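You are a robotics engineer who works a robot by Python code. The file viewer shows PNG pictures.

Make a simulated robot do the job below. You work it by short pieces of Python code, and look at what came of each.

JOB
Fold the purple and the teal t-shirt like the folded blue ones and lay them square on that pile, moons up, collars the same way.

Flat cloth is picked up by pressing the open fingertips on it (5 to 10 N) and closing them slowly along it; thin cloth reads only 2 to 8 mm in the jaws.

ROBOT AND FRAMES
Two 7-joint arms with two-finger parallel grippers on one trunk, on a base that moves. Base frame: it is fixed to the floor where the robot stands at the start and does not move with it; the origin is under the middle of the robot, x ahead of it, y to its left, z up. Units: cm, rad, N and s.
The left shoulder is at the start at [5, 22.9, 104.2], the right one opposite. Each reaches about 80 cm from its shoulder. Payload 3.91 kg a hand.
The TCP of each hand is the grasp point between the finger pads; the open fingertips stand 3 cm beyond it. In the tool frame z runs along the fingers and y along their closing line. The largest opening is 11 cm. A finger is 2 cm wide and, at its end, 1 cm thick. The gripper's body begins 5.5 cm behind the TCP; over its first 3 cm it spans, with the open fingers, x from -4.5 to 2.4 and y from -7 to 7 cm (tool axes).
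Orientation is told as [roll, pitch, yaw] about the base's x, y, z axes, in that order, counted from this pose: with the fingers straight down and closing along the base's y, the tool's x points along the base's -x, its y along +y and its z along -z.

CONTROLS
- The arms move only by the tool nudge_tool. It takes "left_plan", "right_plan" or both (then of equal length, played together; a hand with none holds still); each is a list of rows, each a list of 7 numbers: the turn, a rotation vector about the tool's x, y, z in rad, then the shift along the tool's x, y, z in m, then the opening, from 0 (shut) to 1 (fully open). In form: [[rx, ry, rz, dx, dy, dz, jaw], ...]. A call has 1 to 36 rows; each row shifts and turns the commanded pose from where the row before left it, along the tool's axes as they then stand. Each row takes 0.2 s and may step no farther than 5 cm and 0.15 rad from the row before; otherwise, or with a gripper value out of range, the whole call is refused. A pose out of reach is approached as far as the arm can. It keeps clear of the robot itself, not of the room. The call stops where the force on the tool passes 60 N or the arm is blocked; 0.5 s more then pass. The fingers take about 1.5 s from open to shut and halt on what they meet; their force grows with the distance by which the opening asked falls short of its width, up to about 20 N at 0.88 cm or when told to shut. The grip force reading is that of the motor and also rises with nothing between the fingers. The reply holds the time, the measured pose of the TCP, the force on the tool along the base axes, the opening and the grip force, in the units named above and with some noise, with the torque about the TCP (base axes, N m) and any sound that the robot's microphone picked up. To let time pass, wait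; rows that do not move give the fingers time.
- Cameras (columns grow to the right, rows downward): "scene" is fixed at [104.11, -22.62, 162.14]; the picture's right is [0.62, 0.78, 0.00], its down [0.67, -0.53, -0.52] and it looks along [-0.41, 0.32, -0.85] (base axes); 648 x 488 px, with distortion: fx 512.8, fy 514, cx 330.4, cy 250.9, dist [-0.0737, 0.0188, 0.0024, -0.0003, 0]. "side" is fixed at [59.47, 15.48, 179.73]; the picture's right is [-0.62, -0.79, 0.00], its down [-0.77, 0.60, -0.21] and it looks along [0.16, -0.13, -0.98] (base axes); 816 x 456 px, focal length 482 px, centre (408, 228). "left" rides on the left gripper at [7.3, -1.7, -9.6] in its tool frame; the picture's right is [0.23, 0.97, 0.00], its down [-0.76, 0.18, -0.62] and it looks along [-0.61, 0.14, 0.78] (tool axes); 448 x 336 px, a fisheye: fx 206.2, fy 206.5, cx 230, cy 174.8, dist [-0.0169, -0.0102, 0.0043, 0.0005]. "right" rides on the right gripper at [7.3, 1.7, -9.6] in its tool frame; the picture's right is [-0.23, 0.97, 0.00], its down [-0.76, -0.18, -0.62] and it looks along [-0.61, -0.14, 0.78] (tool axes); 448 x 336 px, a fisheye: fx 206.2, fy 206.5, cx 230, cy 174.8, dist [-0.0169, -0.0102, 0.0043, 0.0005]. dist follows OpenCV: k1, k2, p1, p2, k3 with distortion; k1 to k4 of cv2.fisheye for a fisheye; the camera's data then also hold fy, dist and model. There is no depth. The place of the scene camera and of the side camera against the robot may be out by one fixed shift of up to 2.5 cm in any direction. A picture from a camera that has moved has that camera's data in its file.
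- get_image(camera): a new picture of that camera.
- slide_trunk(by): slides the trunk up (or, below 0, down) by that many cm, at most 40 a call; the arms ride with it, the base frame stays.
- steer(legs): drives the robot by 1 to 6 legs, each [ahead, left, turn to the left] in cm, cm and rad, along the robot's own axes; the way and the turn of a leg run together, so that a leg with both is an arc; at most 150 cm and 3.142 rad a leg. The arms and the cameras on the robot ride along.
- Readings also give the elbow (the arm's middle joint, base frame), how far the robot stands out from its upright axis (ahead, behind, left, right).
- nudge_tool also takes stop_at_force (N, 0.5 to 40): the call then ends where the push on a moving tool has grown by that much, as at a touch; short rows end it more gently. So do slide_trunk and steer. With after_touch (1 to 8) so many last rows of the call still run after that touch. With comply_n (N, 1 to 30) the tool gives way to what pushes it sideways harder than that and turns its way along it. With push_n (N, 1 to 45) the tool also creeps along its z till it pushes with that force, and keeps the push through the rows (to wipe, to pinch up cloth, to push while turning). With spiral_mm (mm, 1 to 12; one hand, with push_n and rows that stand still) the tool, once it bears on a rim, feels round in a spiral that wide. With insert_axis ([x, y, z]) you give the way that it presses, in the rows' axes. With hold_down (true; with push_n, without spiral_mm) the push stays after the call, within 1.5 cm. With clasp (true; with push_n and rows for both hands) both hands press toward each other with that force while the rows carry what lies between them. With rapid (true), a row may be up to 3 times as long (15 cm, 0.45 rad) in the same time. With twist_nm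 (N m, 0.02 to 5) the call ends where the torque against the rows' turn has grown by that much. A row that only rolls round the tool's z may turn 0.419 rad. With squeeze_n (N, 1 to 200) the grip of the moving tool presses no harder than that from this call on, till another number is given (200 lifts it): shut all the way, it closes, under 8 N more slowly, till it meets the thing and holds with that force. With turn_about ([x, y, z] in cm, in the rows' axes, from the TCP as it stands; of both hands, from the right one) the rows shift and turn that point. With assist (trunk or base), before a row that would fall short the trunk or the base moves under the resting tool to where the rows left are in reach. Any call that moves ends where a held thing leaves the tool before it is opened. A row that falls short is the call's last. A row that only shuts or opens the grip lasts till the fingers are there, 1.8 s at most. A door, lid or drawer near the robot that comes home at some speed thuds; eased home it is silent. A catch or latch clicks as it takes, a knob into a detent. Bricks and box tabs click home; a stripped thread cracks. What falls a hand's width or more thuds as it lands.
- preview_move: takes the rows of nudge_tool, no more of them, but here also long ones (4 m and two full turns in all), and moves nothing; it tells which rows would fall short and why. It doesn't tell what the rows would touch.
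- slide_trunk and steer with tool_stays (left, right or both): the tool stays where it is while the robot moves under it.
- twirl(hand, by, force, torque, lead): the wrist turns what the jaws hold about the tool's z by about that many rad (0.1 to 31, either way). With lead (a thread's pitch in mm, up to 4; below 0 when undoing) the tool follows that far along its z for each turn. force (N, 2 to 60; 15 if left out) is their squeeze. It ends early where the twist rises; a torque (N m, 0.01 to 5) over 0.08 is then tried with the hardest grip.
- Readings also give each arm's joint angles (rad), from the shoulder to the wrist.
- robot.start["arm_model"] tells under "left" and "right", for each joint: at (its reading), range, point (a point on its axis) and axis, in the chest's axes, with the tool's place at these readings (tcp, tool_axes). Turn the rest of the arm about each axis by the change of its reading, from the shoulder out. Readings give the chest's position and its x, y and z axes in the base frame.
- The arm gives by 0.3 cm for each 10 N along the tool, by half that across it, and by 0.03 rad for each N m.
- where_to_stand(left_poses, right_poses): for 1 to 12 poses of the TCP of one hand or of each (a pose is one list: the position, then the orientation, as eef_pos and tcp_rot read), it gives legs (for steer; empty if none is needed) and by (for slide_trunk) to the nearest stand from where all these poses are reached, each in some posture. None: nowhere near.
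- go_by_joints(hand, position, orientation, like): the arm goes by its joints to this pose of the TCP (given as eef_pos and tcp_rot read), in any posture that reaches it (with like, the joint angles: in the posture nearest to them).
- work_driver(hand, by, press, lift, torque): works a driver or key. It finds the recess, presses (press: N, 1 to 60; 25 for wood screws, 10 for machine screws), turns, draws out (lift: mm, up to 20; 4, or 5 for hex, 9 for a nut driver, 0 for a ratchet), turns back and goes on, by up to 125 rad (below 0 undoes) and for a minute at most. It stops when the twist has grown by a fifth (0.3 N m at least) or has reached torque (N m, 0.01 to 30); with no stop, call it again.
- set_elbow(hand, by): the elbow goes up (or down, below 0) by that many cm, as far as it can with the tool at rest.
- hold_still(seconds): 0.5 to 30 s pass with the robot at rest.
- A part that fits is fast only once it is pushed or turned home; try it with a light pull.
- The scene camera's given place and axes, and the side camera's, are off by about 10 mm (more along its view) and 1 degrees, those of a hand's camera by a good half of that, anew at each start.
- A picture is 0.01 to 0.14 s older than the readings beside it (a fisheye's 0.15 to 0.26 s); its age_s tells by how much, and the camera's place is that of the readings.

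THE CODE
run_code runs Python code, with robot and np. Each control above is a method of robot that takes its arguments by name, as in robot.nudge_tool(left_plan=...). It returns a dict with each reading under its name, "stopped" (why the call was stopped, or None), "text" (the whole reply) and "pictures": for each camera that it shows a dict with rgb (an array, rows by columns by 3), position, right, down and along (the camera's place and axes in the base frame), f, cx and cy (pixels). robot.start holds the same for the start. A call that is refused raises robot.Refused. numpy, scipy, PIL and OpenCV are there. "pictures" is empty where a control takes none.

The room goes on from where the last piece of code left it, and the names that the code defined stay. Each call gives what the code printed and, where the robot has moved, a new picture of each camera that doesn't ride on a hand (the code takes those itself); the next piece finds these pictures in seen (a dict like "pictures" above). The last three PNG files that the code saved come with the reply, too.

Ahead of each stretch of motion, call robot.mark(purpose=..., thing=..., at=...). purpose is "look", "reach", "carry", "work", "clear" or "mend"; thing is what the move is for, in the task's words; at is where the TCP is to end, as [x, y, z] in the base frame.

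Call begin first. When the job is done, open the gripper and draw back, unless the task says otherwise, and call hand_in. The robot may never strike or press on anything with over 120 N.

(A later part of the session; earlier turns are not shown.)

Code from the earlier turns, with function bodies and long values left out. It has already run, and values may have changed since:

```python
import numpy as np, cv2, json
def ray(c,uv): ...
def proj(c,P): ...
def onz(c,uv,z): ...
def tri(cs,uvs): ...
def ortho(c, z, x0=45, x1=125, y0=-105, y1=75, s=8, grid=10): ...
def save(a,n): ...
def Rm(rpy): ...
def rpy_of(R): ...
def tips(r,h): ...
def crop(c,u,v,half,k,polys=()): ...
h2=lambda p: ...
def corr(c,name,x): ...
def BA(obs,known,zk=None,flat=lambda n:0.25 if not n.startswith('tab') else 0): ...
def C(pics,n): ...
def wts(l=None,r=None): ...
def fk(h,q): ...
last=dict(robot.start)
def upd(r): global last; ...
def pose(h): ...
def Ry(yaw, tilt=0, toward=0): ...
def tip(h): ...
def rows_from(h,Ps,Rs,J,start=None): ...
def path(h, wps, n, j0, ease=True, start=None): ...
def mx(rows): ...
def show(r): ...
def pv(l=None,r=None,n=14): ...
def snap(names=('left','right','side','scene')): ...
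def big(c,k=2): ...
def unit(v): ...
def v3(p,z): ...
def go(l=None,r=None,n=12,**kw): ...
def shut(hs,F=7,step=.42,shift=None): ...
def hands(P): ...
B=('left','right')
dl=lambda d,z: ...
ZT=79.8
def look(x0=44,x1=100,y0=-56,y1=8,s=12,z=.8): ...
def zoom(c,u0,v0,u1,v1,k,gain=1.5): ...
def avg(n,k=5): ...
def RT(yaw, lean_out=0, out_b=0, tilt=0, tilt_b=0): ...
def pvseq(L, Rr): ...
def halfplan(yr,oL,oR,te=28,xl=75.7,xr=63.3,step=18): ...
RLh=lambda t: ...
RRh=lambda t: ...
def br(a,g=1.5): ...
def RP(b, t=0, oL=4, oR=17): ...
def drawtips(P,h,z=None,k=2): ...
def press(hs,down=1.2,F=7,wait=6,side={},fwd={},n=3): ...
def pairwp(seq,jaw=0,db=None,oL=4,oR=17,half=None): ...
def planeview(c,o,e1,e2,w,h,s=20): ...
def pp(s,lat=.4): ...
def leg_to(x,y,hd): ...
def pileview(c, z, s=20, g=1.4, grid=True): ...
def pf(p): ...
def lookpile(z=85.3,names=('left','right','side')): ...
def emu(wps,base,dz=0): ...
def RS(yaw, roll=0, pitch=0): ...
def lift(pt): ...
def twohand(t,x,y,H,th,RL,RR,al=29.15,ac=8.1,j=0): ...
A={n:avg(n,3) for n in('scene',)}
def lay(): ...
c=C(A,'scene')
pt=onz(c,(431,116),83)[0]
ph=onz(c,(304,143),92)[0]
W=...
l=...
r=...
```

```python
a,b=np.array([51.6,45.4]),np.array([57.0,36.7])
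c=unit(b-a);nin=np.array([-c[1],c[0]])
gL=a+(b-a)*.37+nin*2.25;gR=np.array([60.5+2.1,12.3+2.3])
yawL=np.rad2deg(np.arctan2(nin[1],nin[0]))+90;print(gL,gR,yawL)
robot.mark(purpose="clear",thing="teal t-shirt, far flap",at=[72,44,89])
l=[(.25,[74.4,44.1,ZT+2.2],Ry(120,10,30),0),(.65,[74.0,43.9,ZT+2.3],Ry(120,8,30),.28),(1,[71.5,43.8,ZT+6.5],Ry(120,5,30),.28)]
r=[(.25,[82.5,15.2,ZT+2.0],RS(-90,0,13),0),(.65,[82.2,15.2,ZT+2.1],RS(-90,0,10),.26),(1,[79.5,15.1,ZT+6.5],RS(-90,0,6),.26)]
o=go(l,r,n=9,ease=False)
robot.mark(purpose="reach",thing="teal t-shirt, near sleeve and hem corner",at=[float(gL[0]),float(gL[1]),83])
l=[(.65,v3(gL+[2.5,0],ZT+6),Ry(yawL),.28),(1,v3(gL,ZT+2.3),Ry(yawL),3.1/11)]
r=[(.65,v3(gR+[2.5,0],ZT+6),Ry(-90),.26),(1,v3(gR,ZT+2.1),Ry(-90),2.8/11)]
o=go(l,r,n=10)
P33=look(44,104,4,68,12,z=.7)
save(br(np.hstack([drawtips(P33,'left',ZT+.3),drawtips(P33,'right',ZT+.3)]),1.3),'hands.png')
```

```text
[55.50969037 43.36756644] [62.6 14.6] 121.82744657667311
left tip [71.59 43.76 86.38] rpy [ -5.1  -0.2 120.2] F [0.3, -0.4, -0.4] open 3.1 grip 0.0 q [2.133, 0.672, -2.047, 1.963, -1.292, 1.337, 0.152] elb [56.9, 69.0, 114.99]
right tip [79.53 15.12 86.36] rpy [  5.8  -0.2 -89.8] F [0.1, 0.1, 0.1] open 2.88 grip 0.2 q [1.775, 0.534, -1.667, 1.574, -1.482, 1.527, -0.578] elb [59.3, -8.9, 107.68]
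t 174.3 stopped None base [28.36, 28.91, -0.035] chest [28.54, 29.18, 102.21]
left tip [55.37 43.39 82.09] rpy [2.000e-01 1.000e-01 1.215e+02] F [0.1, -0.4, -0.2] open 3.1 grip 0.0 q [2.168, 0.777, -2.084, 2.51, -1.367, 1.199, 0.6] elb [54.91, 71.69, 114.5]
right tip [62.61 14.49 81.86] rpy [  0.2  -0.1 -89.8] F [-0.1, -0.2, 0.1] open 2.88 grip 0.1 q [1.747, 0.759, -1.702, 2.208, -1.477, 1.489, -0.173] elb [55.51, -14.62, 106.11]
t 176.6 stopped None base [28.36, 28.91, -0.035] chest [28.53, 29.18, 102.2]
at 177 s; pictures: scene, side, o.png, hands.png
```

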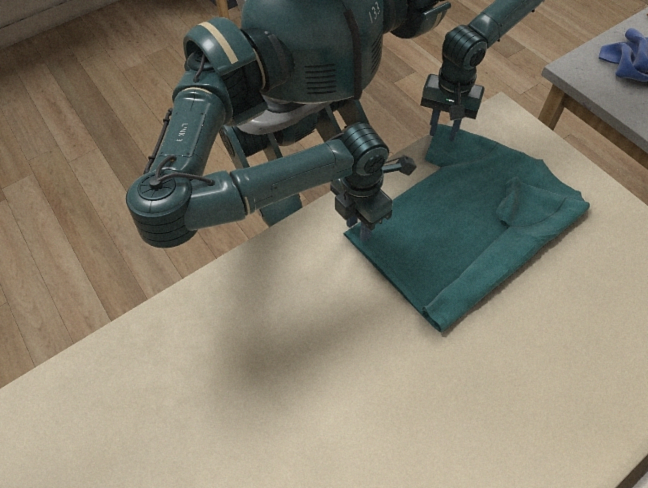

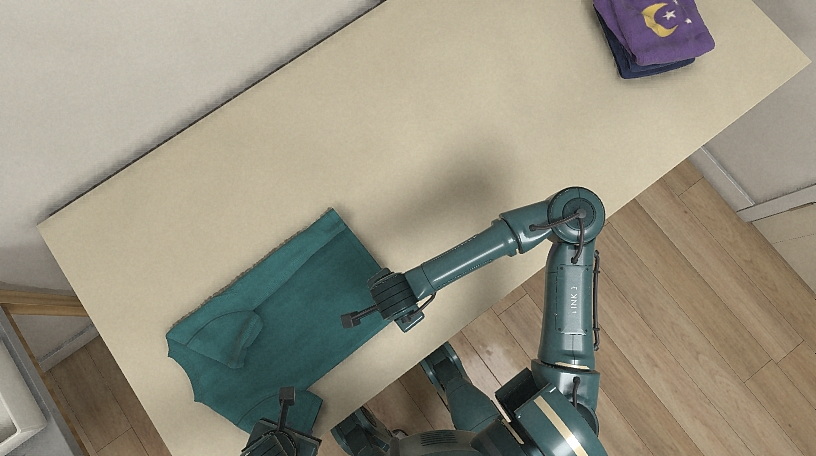

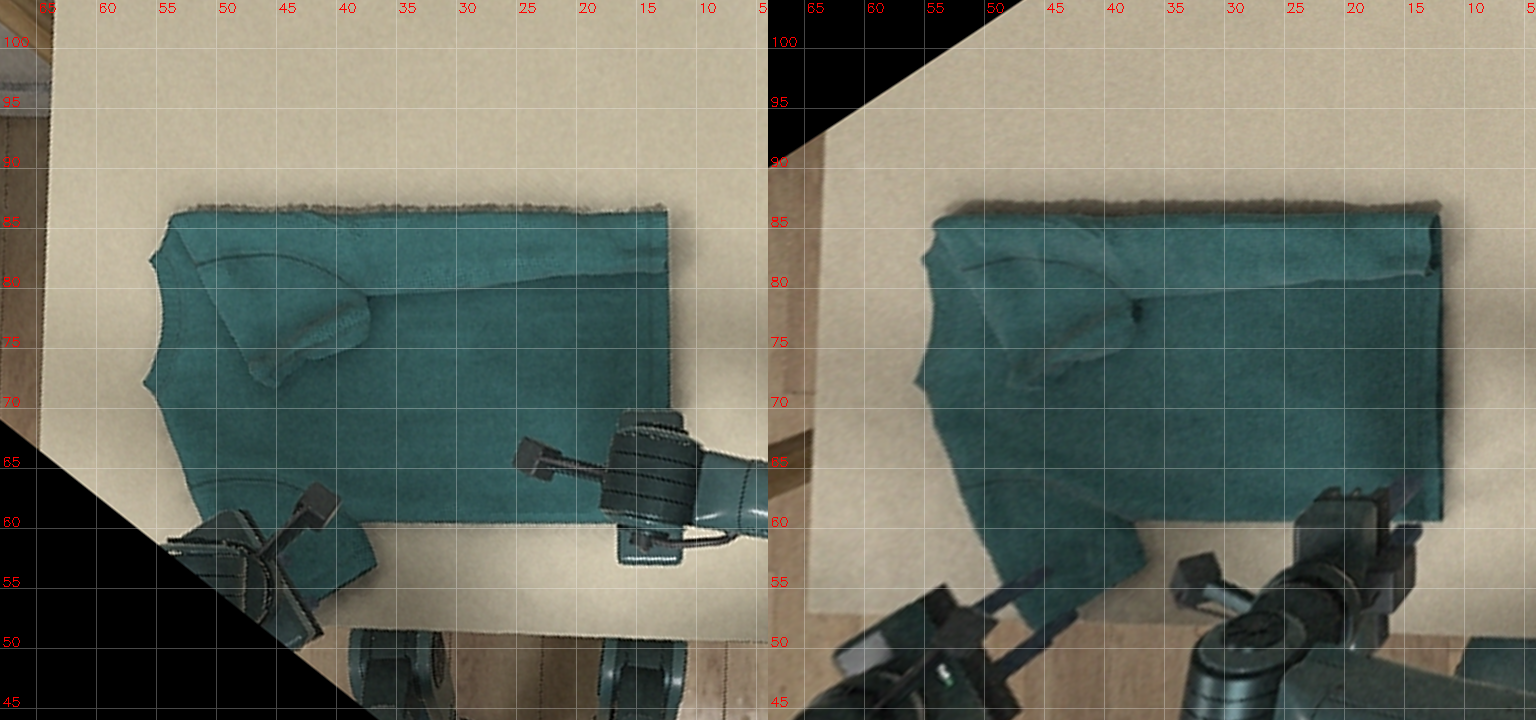

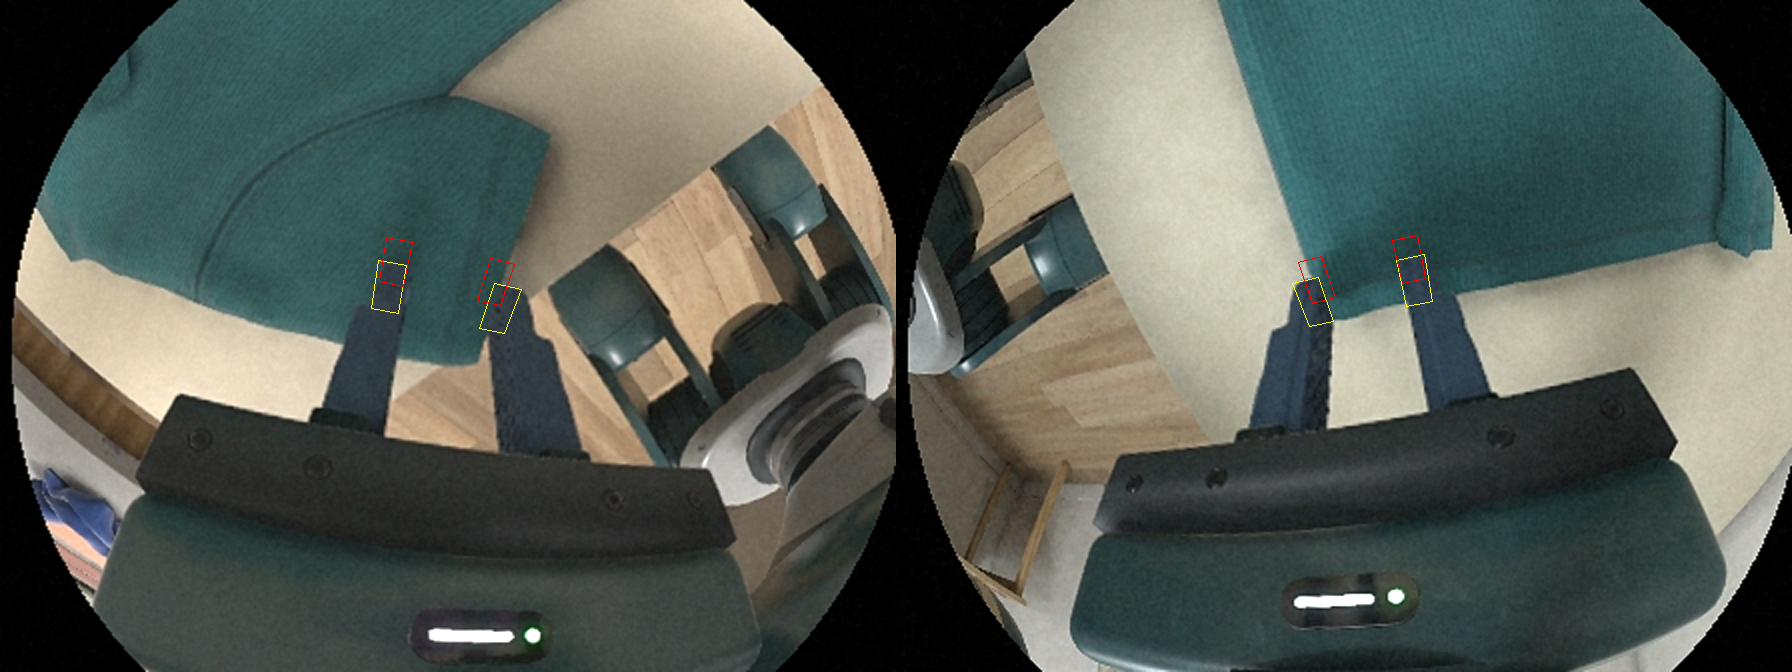

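```python
o=press(B,down=1.25,fwd={'right':.15},side={'left':-.08},wait=5)
if all(abs(last[h+'_wrist_force'][2])>3.5 for h in B):
    o=shut(B,step=.5)
P34=look(44,104,4,68,12,z=.7)
```

```text
left tip [55.48 43.43 80.26] rpy [  0.2   0.2 121.4] F [-1.1, -1.5, 6.1] open 3.1 grip 0.1 q [2.117, 0.766, -2.121, 2.508, -1.45, 1.171, 0.623] elb [55.71, 71.38, 113.5]
right tip [62.63 14.7  80.08] rpy [  0.2  -0.1 -89.8] F [0.4, -0.4, 5.5] open 2.64 grip 0.7 q [1.709, 0.749, -1.726, 2.204, -1.529, 1.464, -0.162] elb [55.89, -14.42, 105.22]
t 178.8 stopped None base [28.36, 28.91, -0.035] chest [28.48, 29.17, 102.19]
left tip [55.51 43.4  80.25] rpy [1.00e-01 2.00e-01 1.22e+02] F [-0.1, 0.6, 9.5] open 0.59 grip 3.0 q [2.112, 0.764, -2.115, 2.508, -1.454, 1.176, 0.637] elb [55.81, 71.4, 113.52]
right tip [62.65 14.7  80.08] rpy [  0.5   0.2 -89.8] F [0.5, 0.6, 6.4] open 0.47 grip 2.8 q [1.707, 0.754, -1.724, 2.21, -1.534, 1.459, -0.164] elb [55.82, -14.51, 105.2]
t 186.5 stopped None base [28.36, 28.91, -0.035] chest [28.48, 29.19, 102.2]
at 187 s; pictures: scene, side, hands.png, o.png
```

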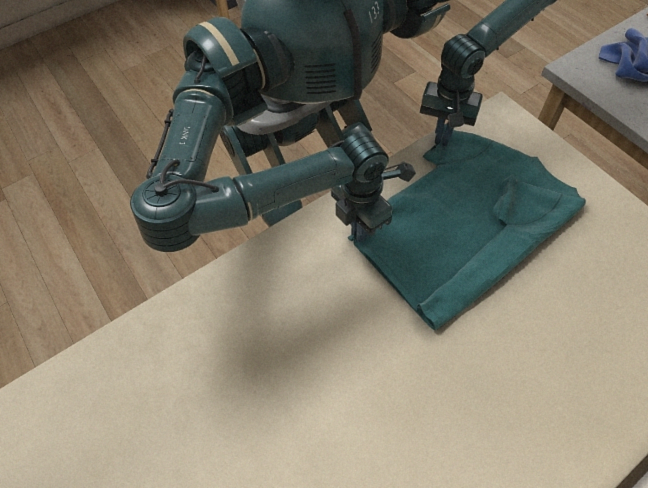

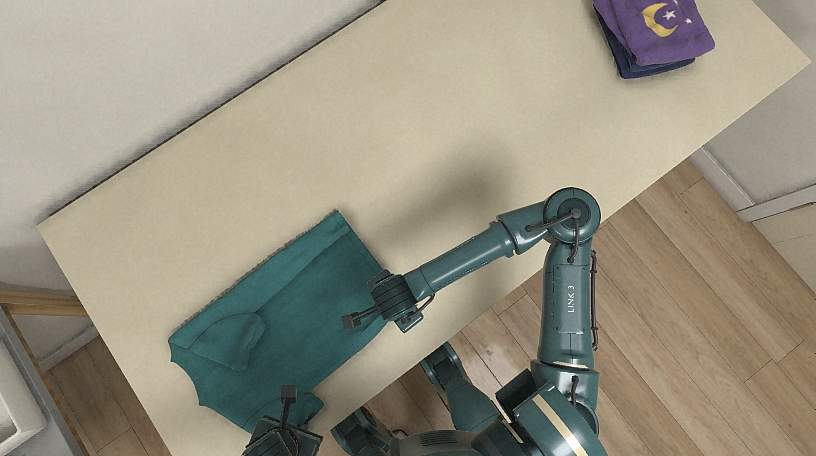

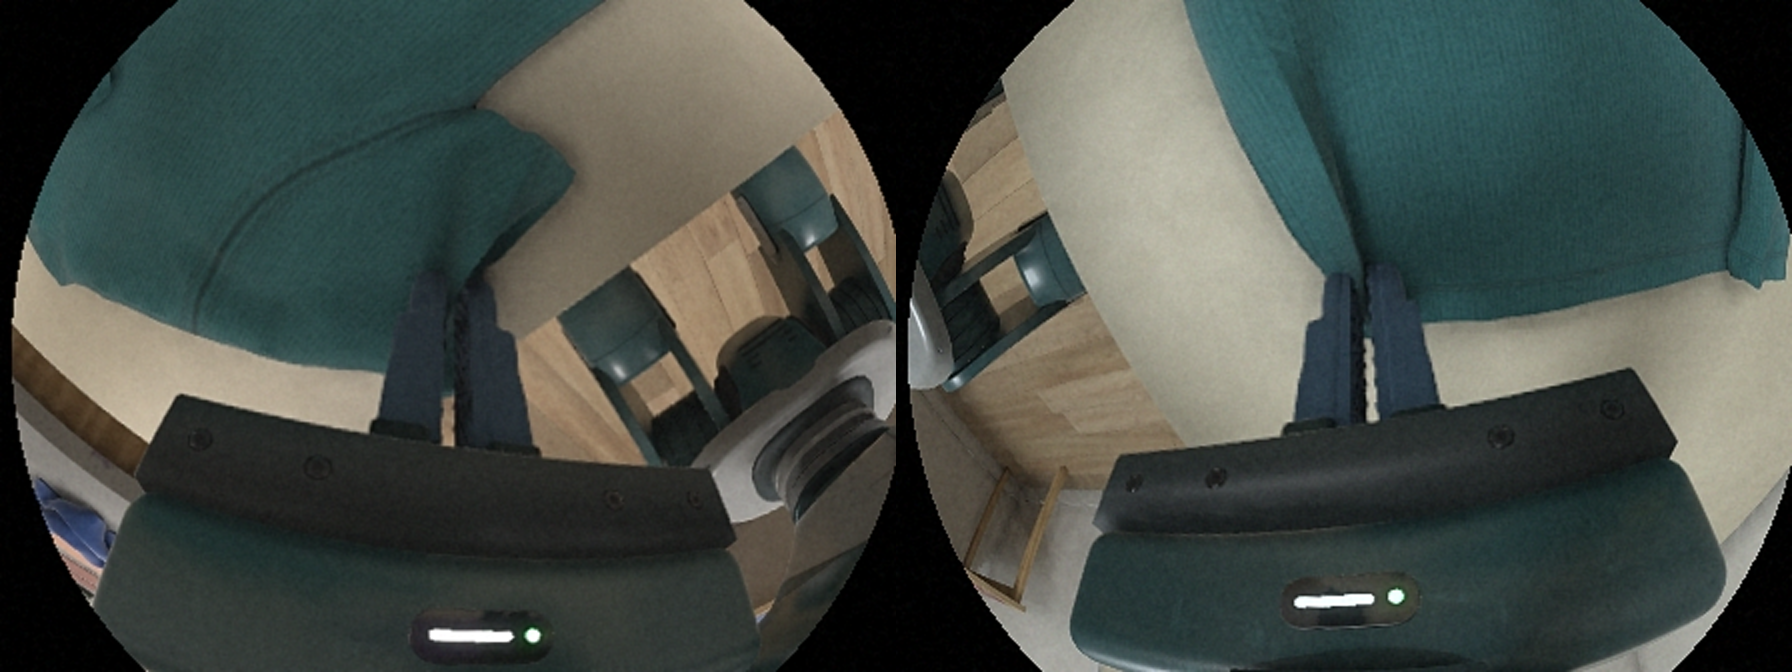

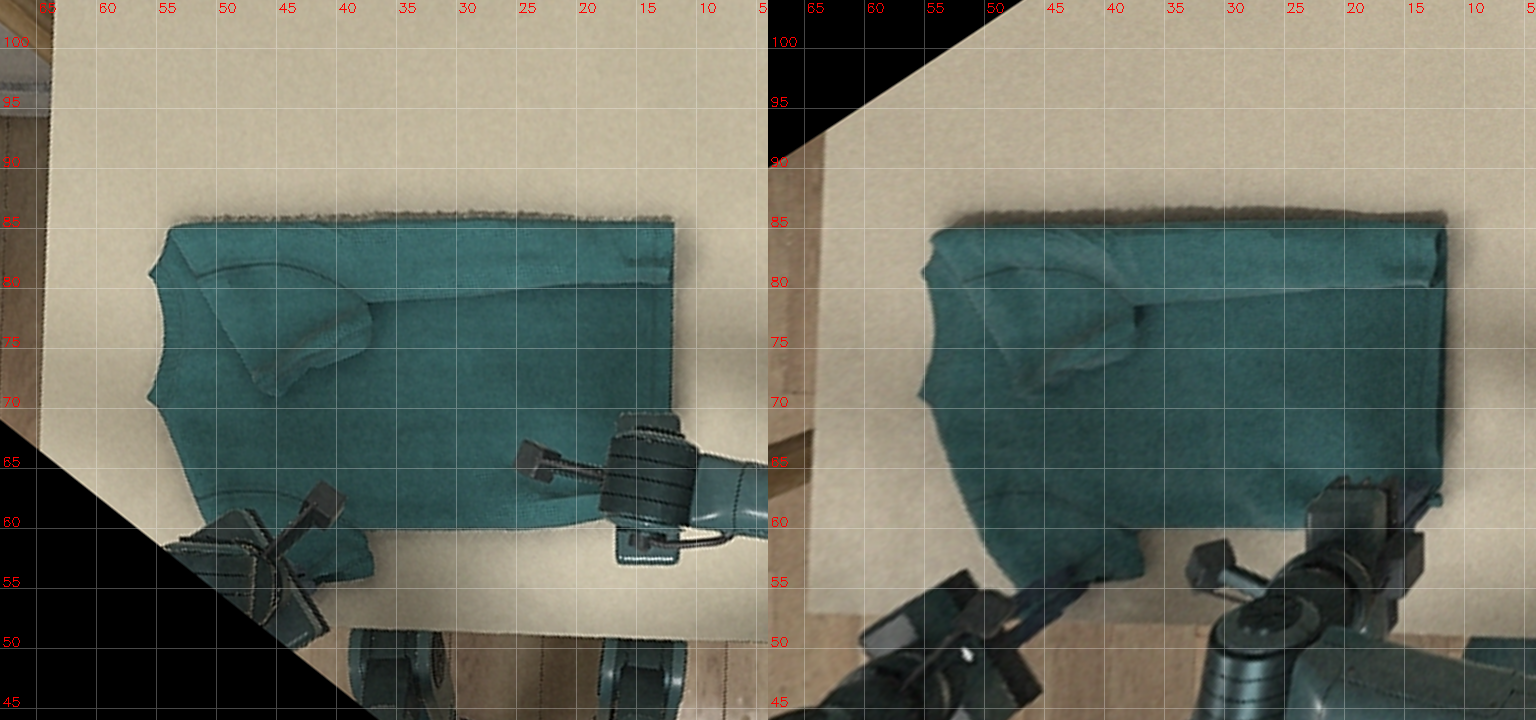

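```python
robot.mark(purpose="work",thing="teal t-shirt, fold the near side in",at=[80,43,85.5])
l=[(.25,[59,43.45,ZT+7.3],Ry(108),0),(.5,[67,43.5,ZT+11],Ry(90,10,180),0),(.75,[74.2,43.5,ZT+8.5],Ry(72,24,162),0),(1,[78.3,43.5,ZT+3.3],Ry(60,35,150),0)]
r=[(.25,[63.8,14.7,ZT+3.6],Ry(-90),0),(.5,[67,14.7,ZT+5.4],Ry(-90,12,180),0),(.75,[70,14.7,ZT+4.6],Ry(-90,28,180),0),(1,[71.6,14.7,ZT+2.9],Ry(-90,40,180),0)]
o=go(l,r,n=18)
P35=look(50,100,4,64,13,z=.8)
```

```text
left tip [78.3  43.45 82.74] rpy [34.9 -0.1 59.7] F [-0.1, -0.4, -0.3] open 0.37 grip 19.9 q [1.724, 0.169, -2.002, 0.89, -1.098, 1.962, -1.407] elb [65.1, 54.2, 106.3]
right tip [71.59 14.68 82.34] rpy [-40.3  -0.2 -90.3] F [-0.5, -0.2, 0.0] open 0.22 grip 20.2 q [1.662, 0.33, -1.862, 1.114, -0.909, 1.908, -0.815] elb [62.3, -3.19, 104.6]
t 191.2 stopped None base [28.36, 28.91, -0.037] chest [28.51, 29.2, 102.43]
at 192 s; pictures: scene, side, hands.png, o.png
```

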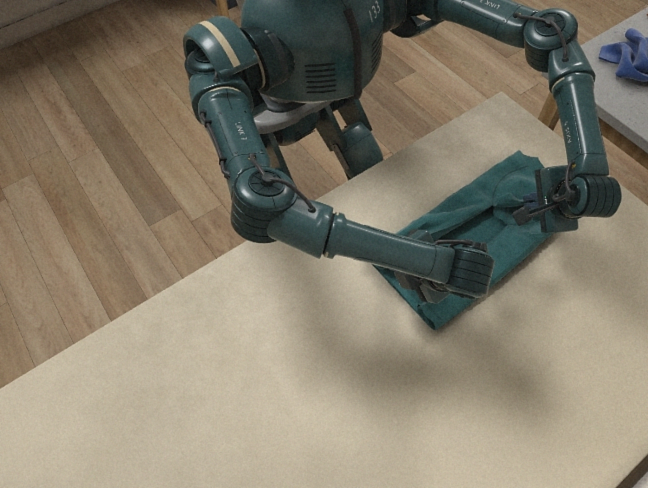

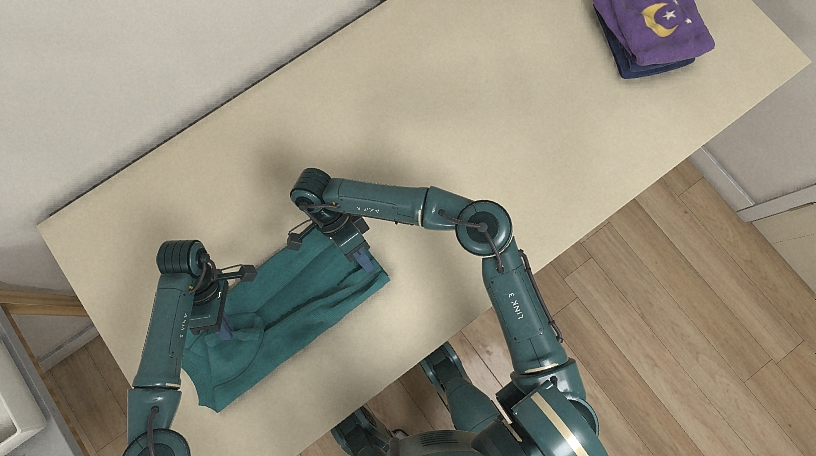

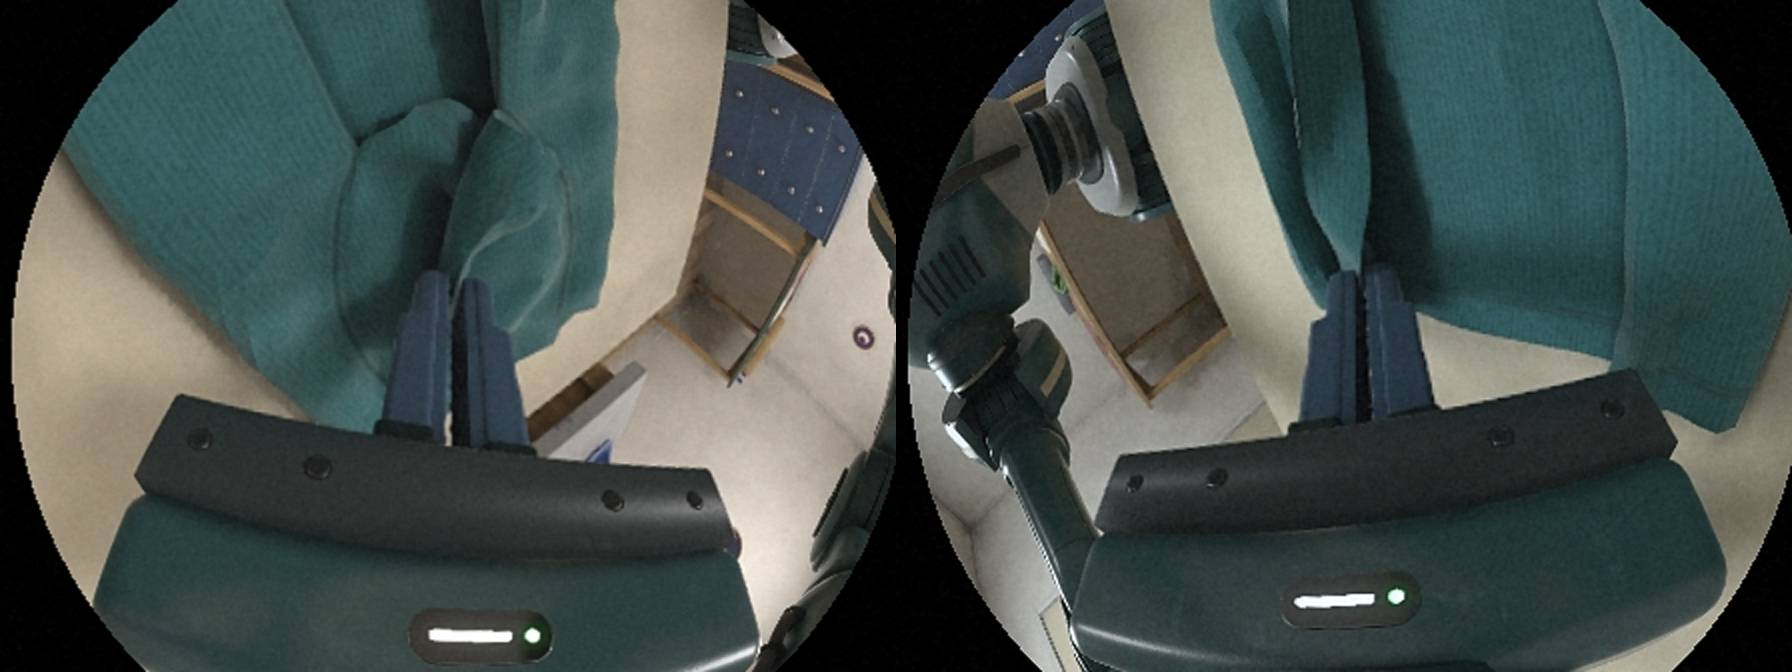

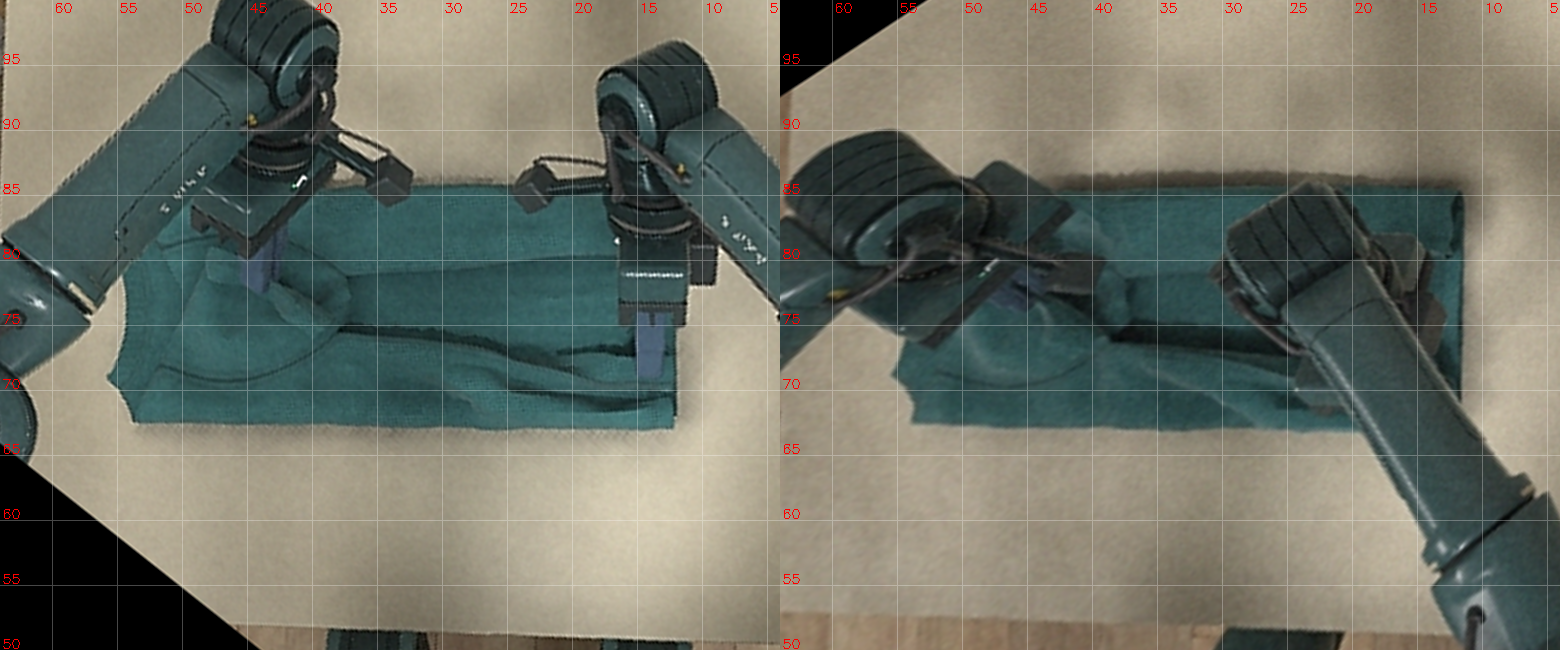

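```python
l=[(.3,[79.0,43.4,ZT+3.1],Ry(60,33,150),0),(.65,[79.0,43.4,ZT+3.2],Ry(60,24,150),.27),(1,[78.5,43.5,ZT+3.1],Ry(60,10,150),.52)]
r=[(.3,[72.9,14.7,ZT+2.5],Ry(-90,38,180),0),(.65,[72.9,14.7,ZT+2.6],Ry(-90,26,180),.24),(1,[72.4,14.7,ZT+2.3],Ry(-90,10,180),.46)]
o=go(l,r,n=10,ease=False)
P36=look(50,100,4,64,13,z=1.2)
save(br(np.hstack([big(P36['left']),big(P36['right'])]),1.5),'hands.png')
```

```text
left tip [78.51 43.46 82.94] rpy [10.   0.3 59.8] F [0.2, -0.5, -0.2] open 5.67 grip 0.1 q [1.852, 0.49, -1.925, 1.431, -1.222, 1.555, -1.196] elb [62.1, 63.78, 109.31]
right tip [72.37 14.68 82.09] rpy [-10.1   0.2 -90.1] F [-0.1, -0.5, 0.1] open 5.08 grip 0.0 q [1.834, 0.548, -1.88, 1.649, -1.204, 1.482, -0.581] elb [58.79, -9.4, 108.8]
t 197.7 stopped None base [28.36, 28.91, -0.037] chest [28.56, 29.17, 102.18]
at 198 s; pictures: scene, side, o.png, hands.png
```

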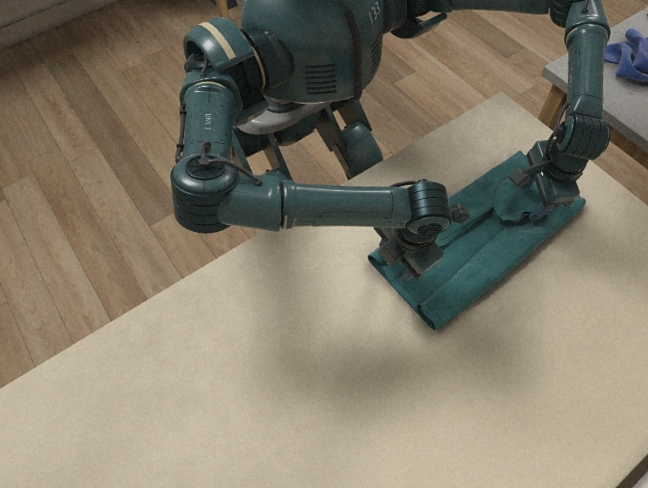

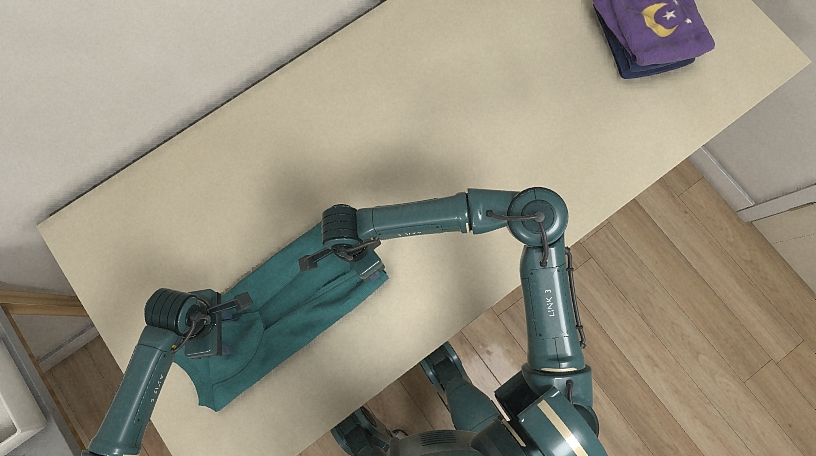

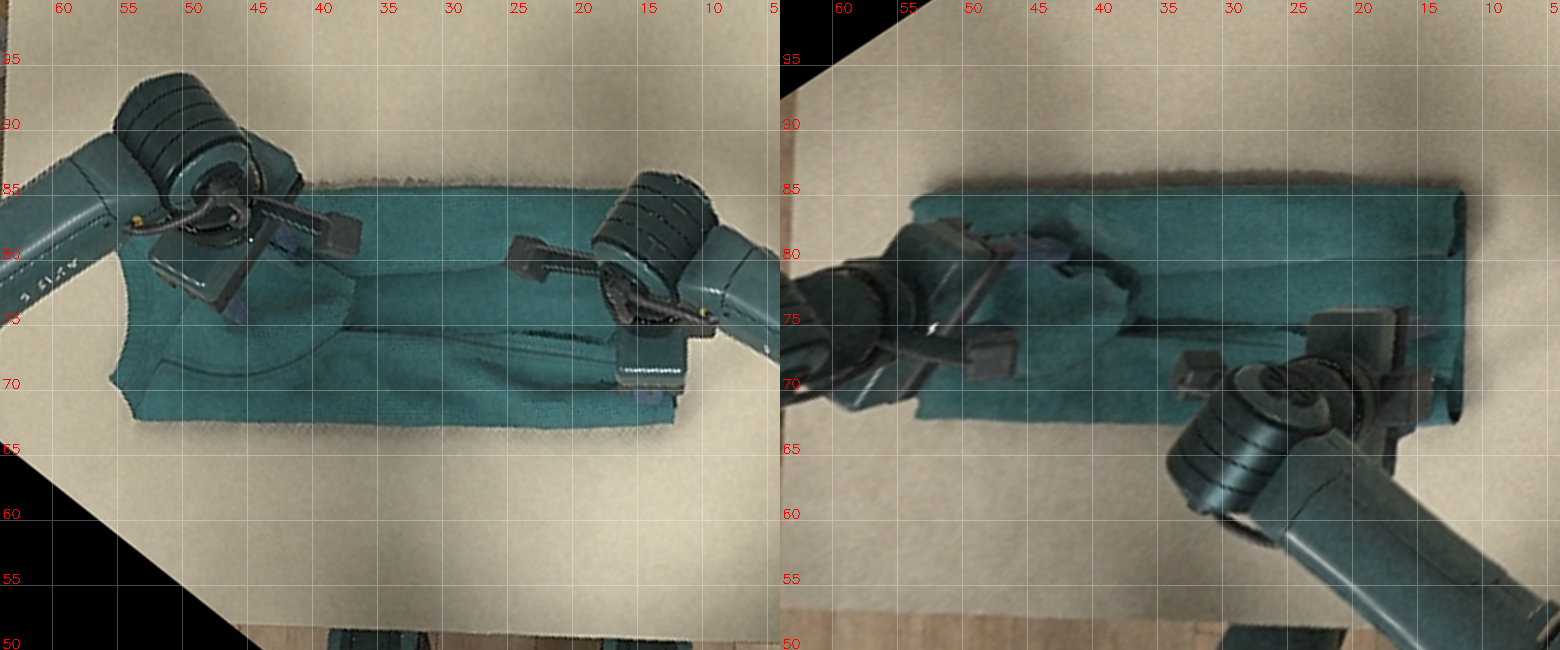

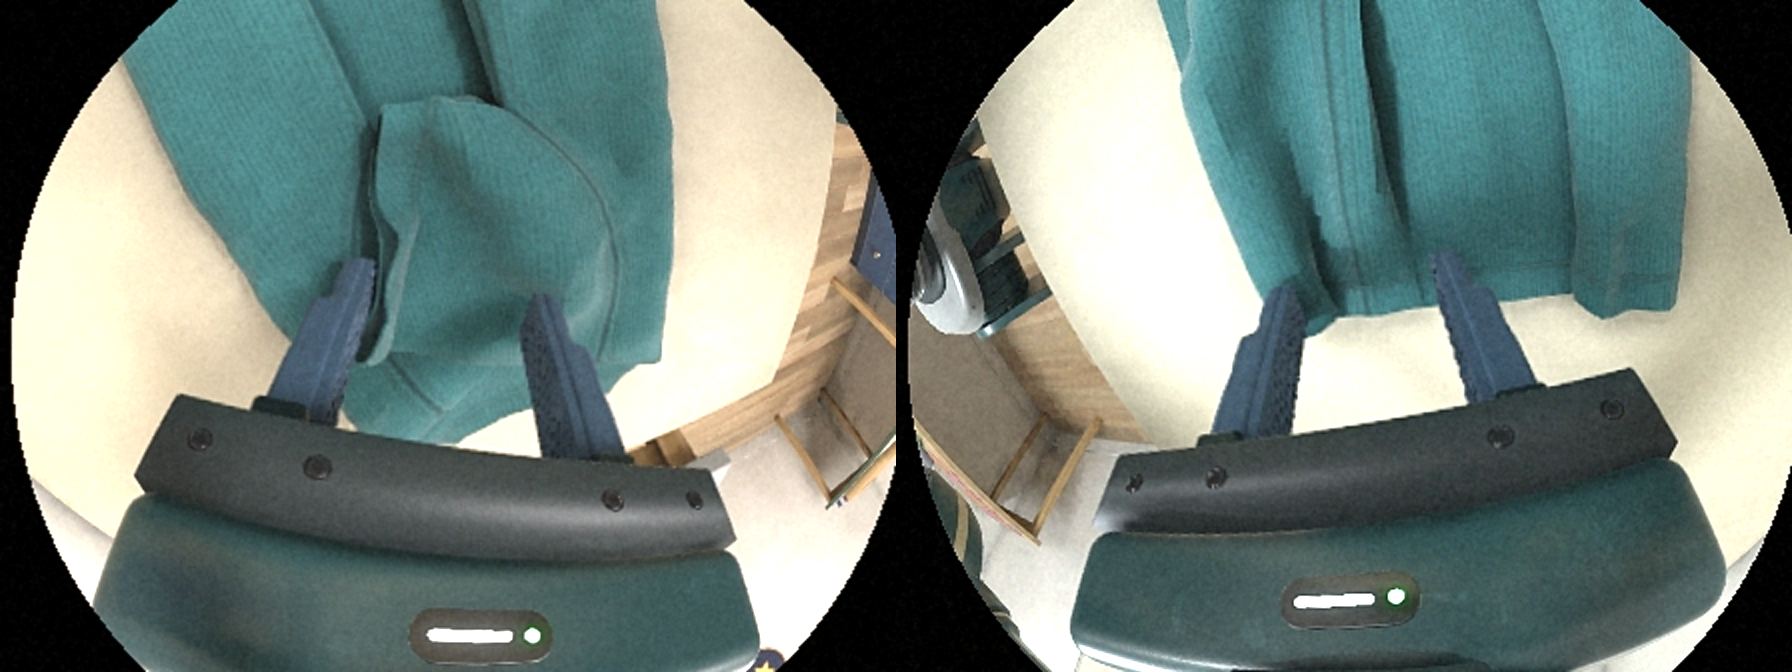

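```python
robot.mark(purpose="clear",thing="teal t-shirt, near flap",at=[81,38,91])
l=[(.5,[81.7,41.6,ZT+3.2],Ry(60,4,150),.52),(1,[82,36,ZT+8],Ry(85),.45)]
r=[(.5,[72.8,14.8,ZT+5],Ry(-97,2,180),.44),(1,[68,19,ZT+8],RT(-125,5,180),.4)]
o=go(l,r,n=8)
robot.mark(purpose="reach",thing="teal t-shirt, hem",at=[76.3,14.3,83.5])
o=upd(robot.steer(legs=[leg_to(30.8,23,-2)]));show(o)
P37=look(56,96,4,64,13,z=1.0)
save(br(np.hstack([big(P37['left']),big(P37['right'])]),1.4),'hands.png')
```

```text
left tip [81.97 36.08 87.76] rpy [ 0.1 -0.3 85.3] F [0.1, -0.1, -0.2] open 4.93 grip 0.1 q [1.927, 0.33, -1.897, 1.312, -1.194, 1.471, -0.709] elb [62.9, 59.1, 112.09]
right tip [67.99 19.03 87.79] rpy [   4.4    2.7 -124.4] F [-0.1, 0.0, 0.1] open 4.46 grip 0.0 q [2.061, 0.539, -1.871, 1.993, -1.288, 1.36, 0.367] elb [56.81, -9.08, 114.8]
t 200.6 stopped None base [28.36, 28.91, -0.035] chest [28.52, 29.17, 102.3]
left tip [84.2  29.95 87.69] rpy [ 0.1 -0.3 85.3] F [0.3, -0.2, -0.3] open 4.93 grip 0.0 q [1.925, 0.328, -1.899, 1.311, -1.194, 1.47, -0.71] elb [65.09, 53.01, 112.11]
right tip [70.18 12.86 87.78] rpy [   4.4    2.7 -124.4] F [-0.1, -0.3, 0.2] open 4.46 grip 0.1 q [2.061, 0.541, -1.871, 1.993, -1.288, 1.36, 0.365] elb [58.98, -15.2, 114.79]
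t 202.0 stopped None base [30.71, 23.0, -0.033] chest [30.71, 23.02, 102.28]
at 202 s; pictures: scene, side, o.png, hands.png
```

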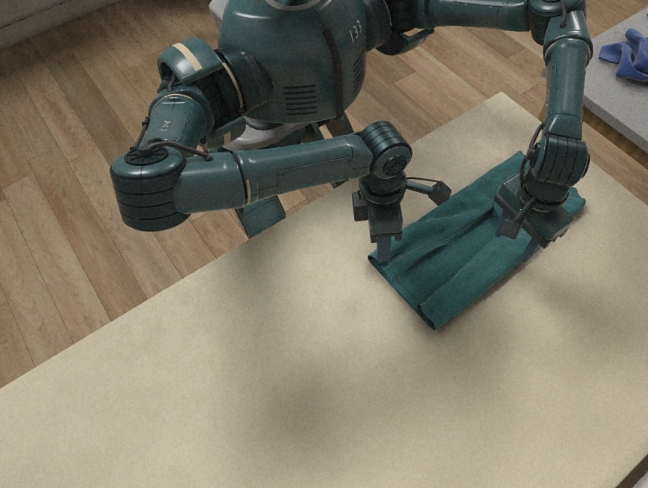

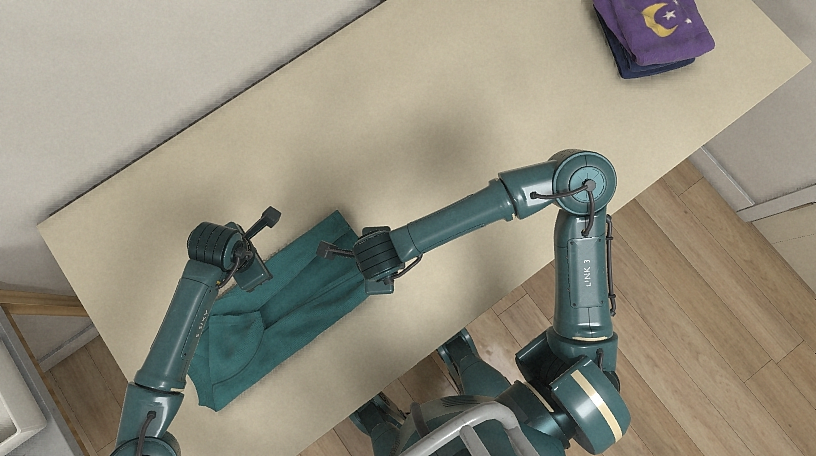

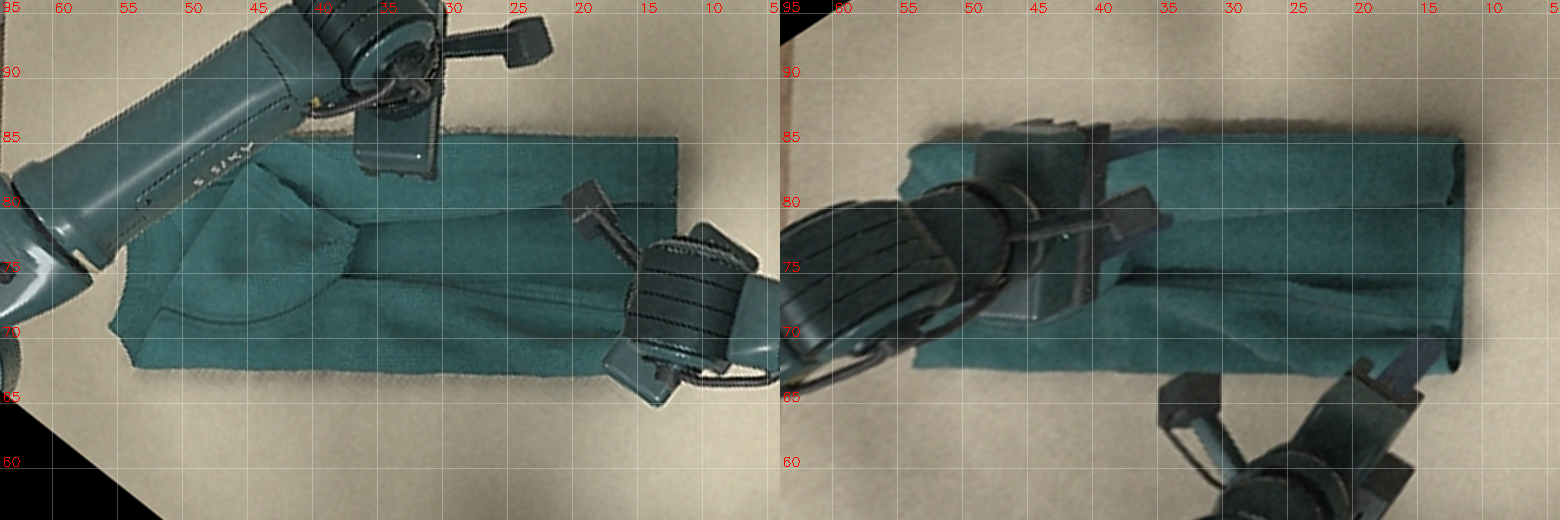

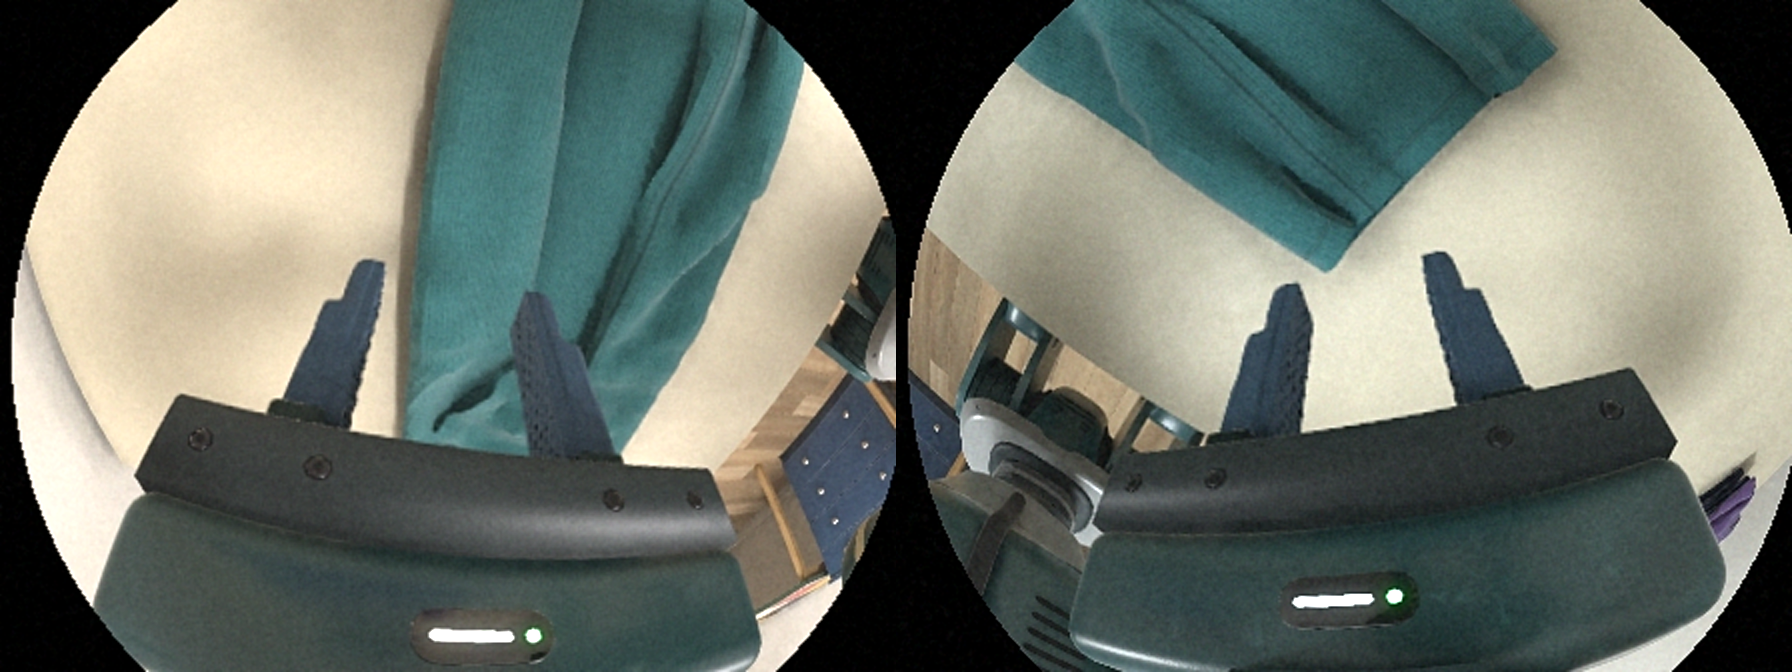

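```python
l=[(.7,[83.5,18.5,ZT+5.8],Ry(158),.37),(1,[82.9,14.6,ZT+2.9],Ry(180),3.8/11)]
r=[(.7,[69.2,14.3,ZT+5.5],RT(-170,12,180),.37),(1,[69.7,14.65,ZT+3.0],RT(-180,14,180),3.8/11)]
o=go(l,r,n=14)
P38=snap()
save(br(np.hstack([drawtips(P38,'left',ZT+.7),drawtips(P38,'right',ZT+.7)]),1.3),'hands.png')
```

```text
left tip [82.88 14.52 82.71] rpy [ -0.2   0.  179.9] F [0.2, -0.3, -0.2] open 3.75 grip 0.2 q [1.866, -0.145, -2.04, 0.958, -1.028, 1.353, 1.004] elb [65.71, 38.43, 110.31]
right tip [69.71 14.63 82.83] rpy [-1.00e-01  1.41e+01  1.80e+02] F [0.0, -0.1, 0.3] open 3.88 grip 0.0 q [2.066, 0.457, -2.014, 2.135, -1.552, 1.164, 1.588] elb [60.0, -13.0, 115.2]
t 205.8 stopped None base [30.72, 22.98, -0.033] chest [30.72, 23.03, 102.36]
at 206 s; pictures: scene, side, hands.png
```

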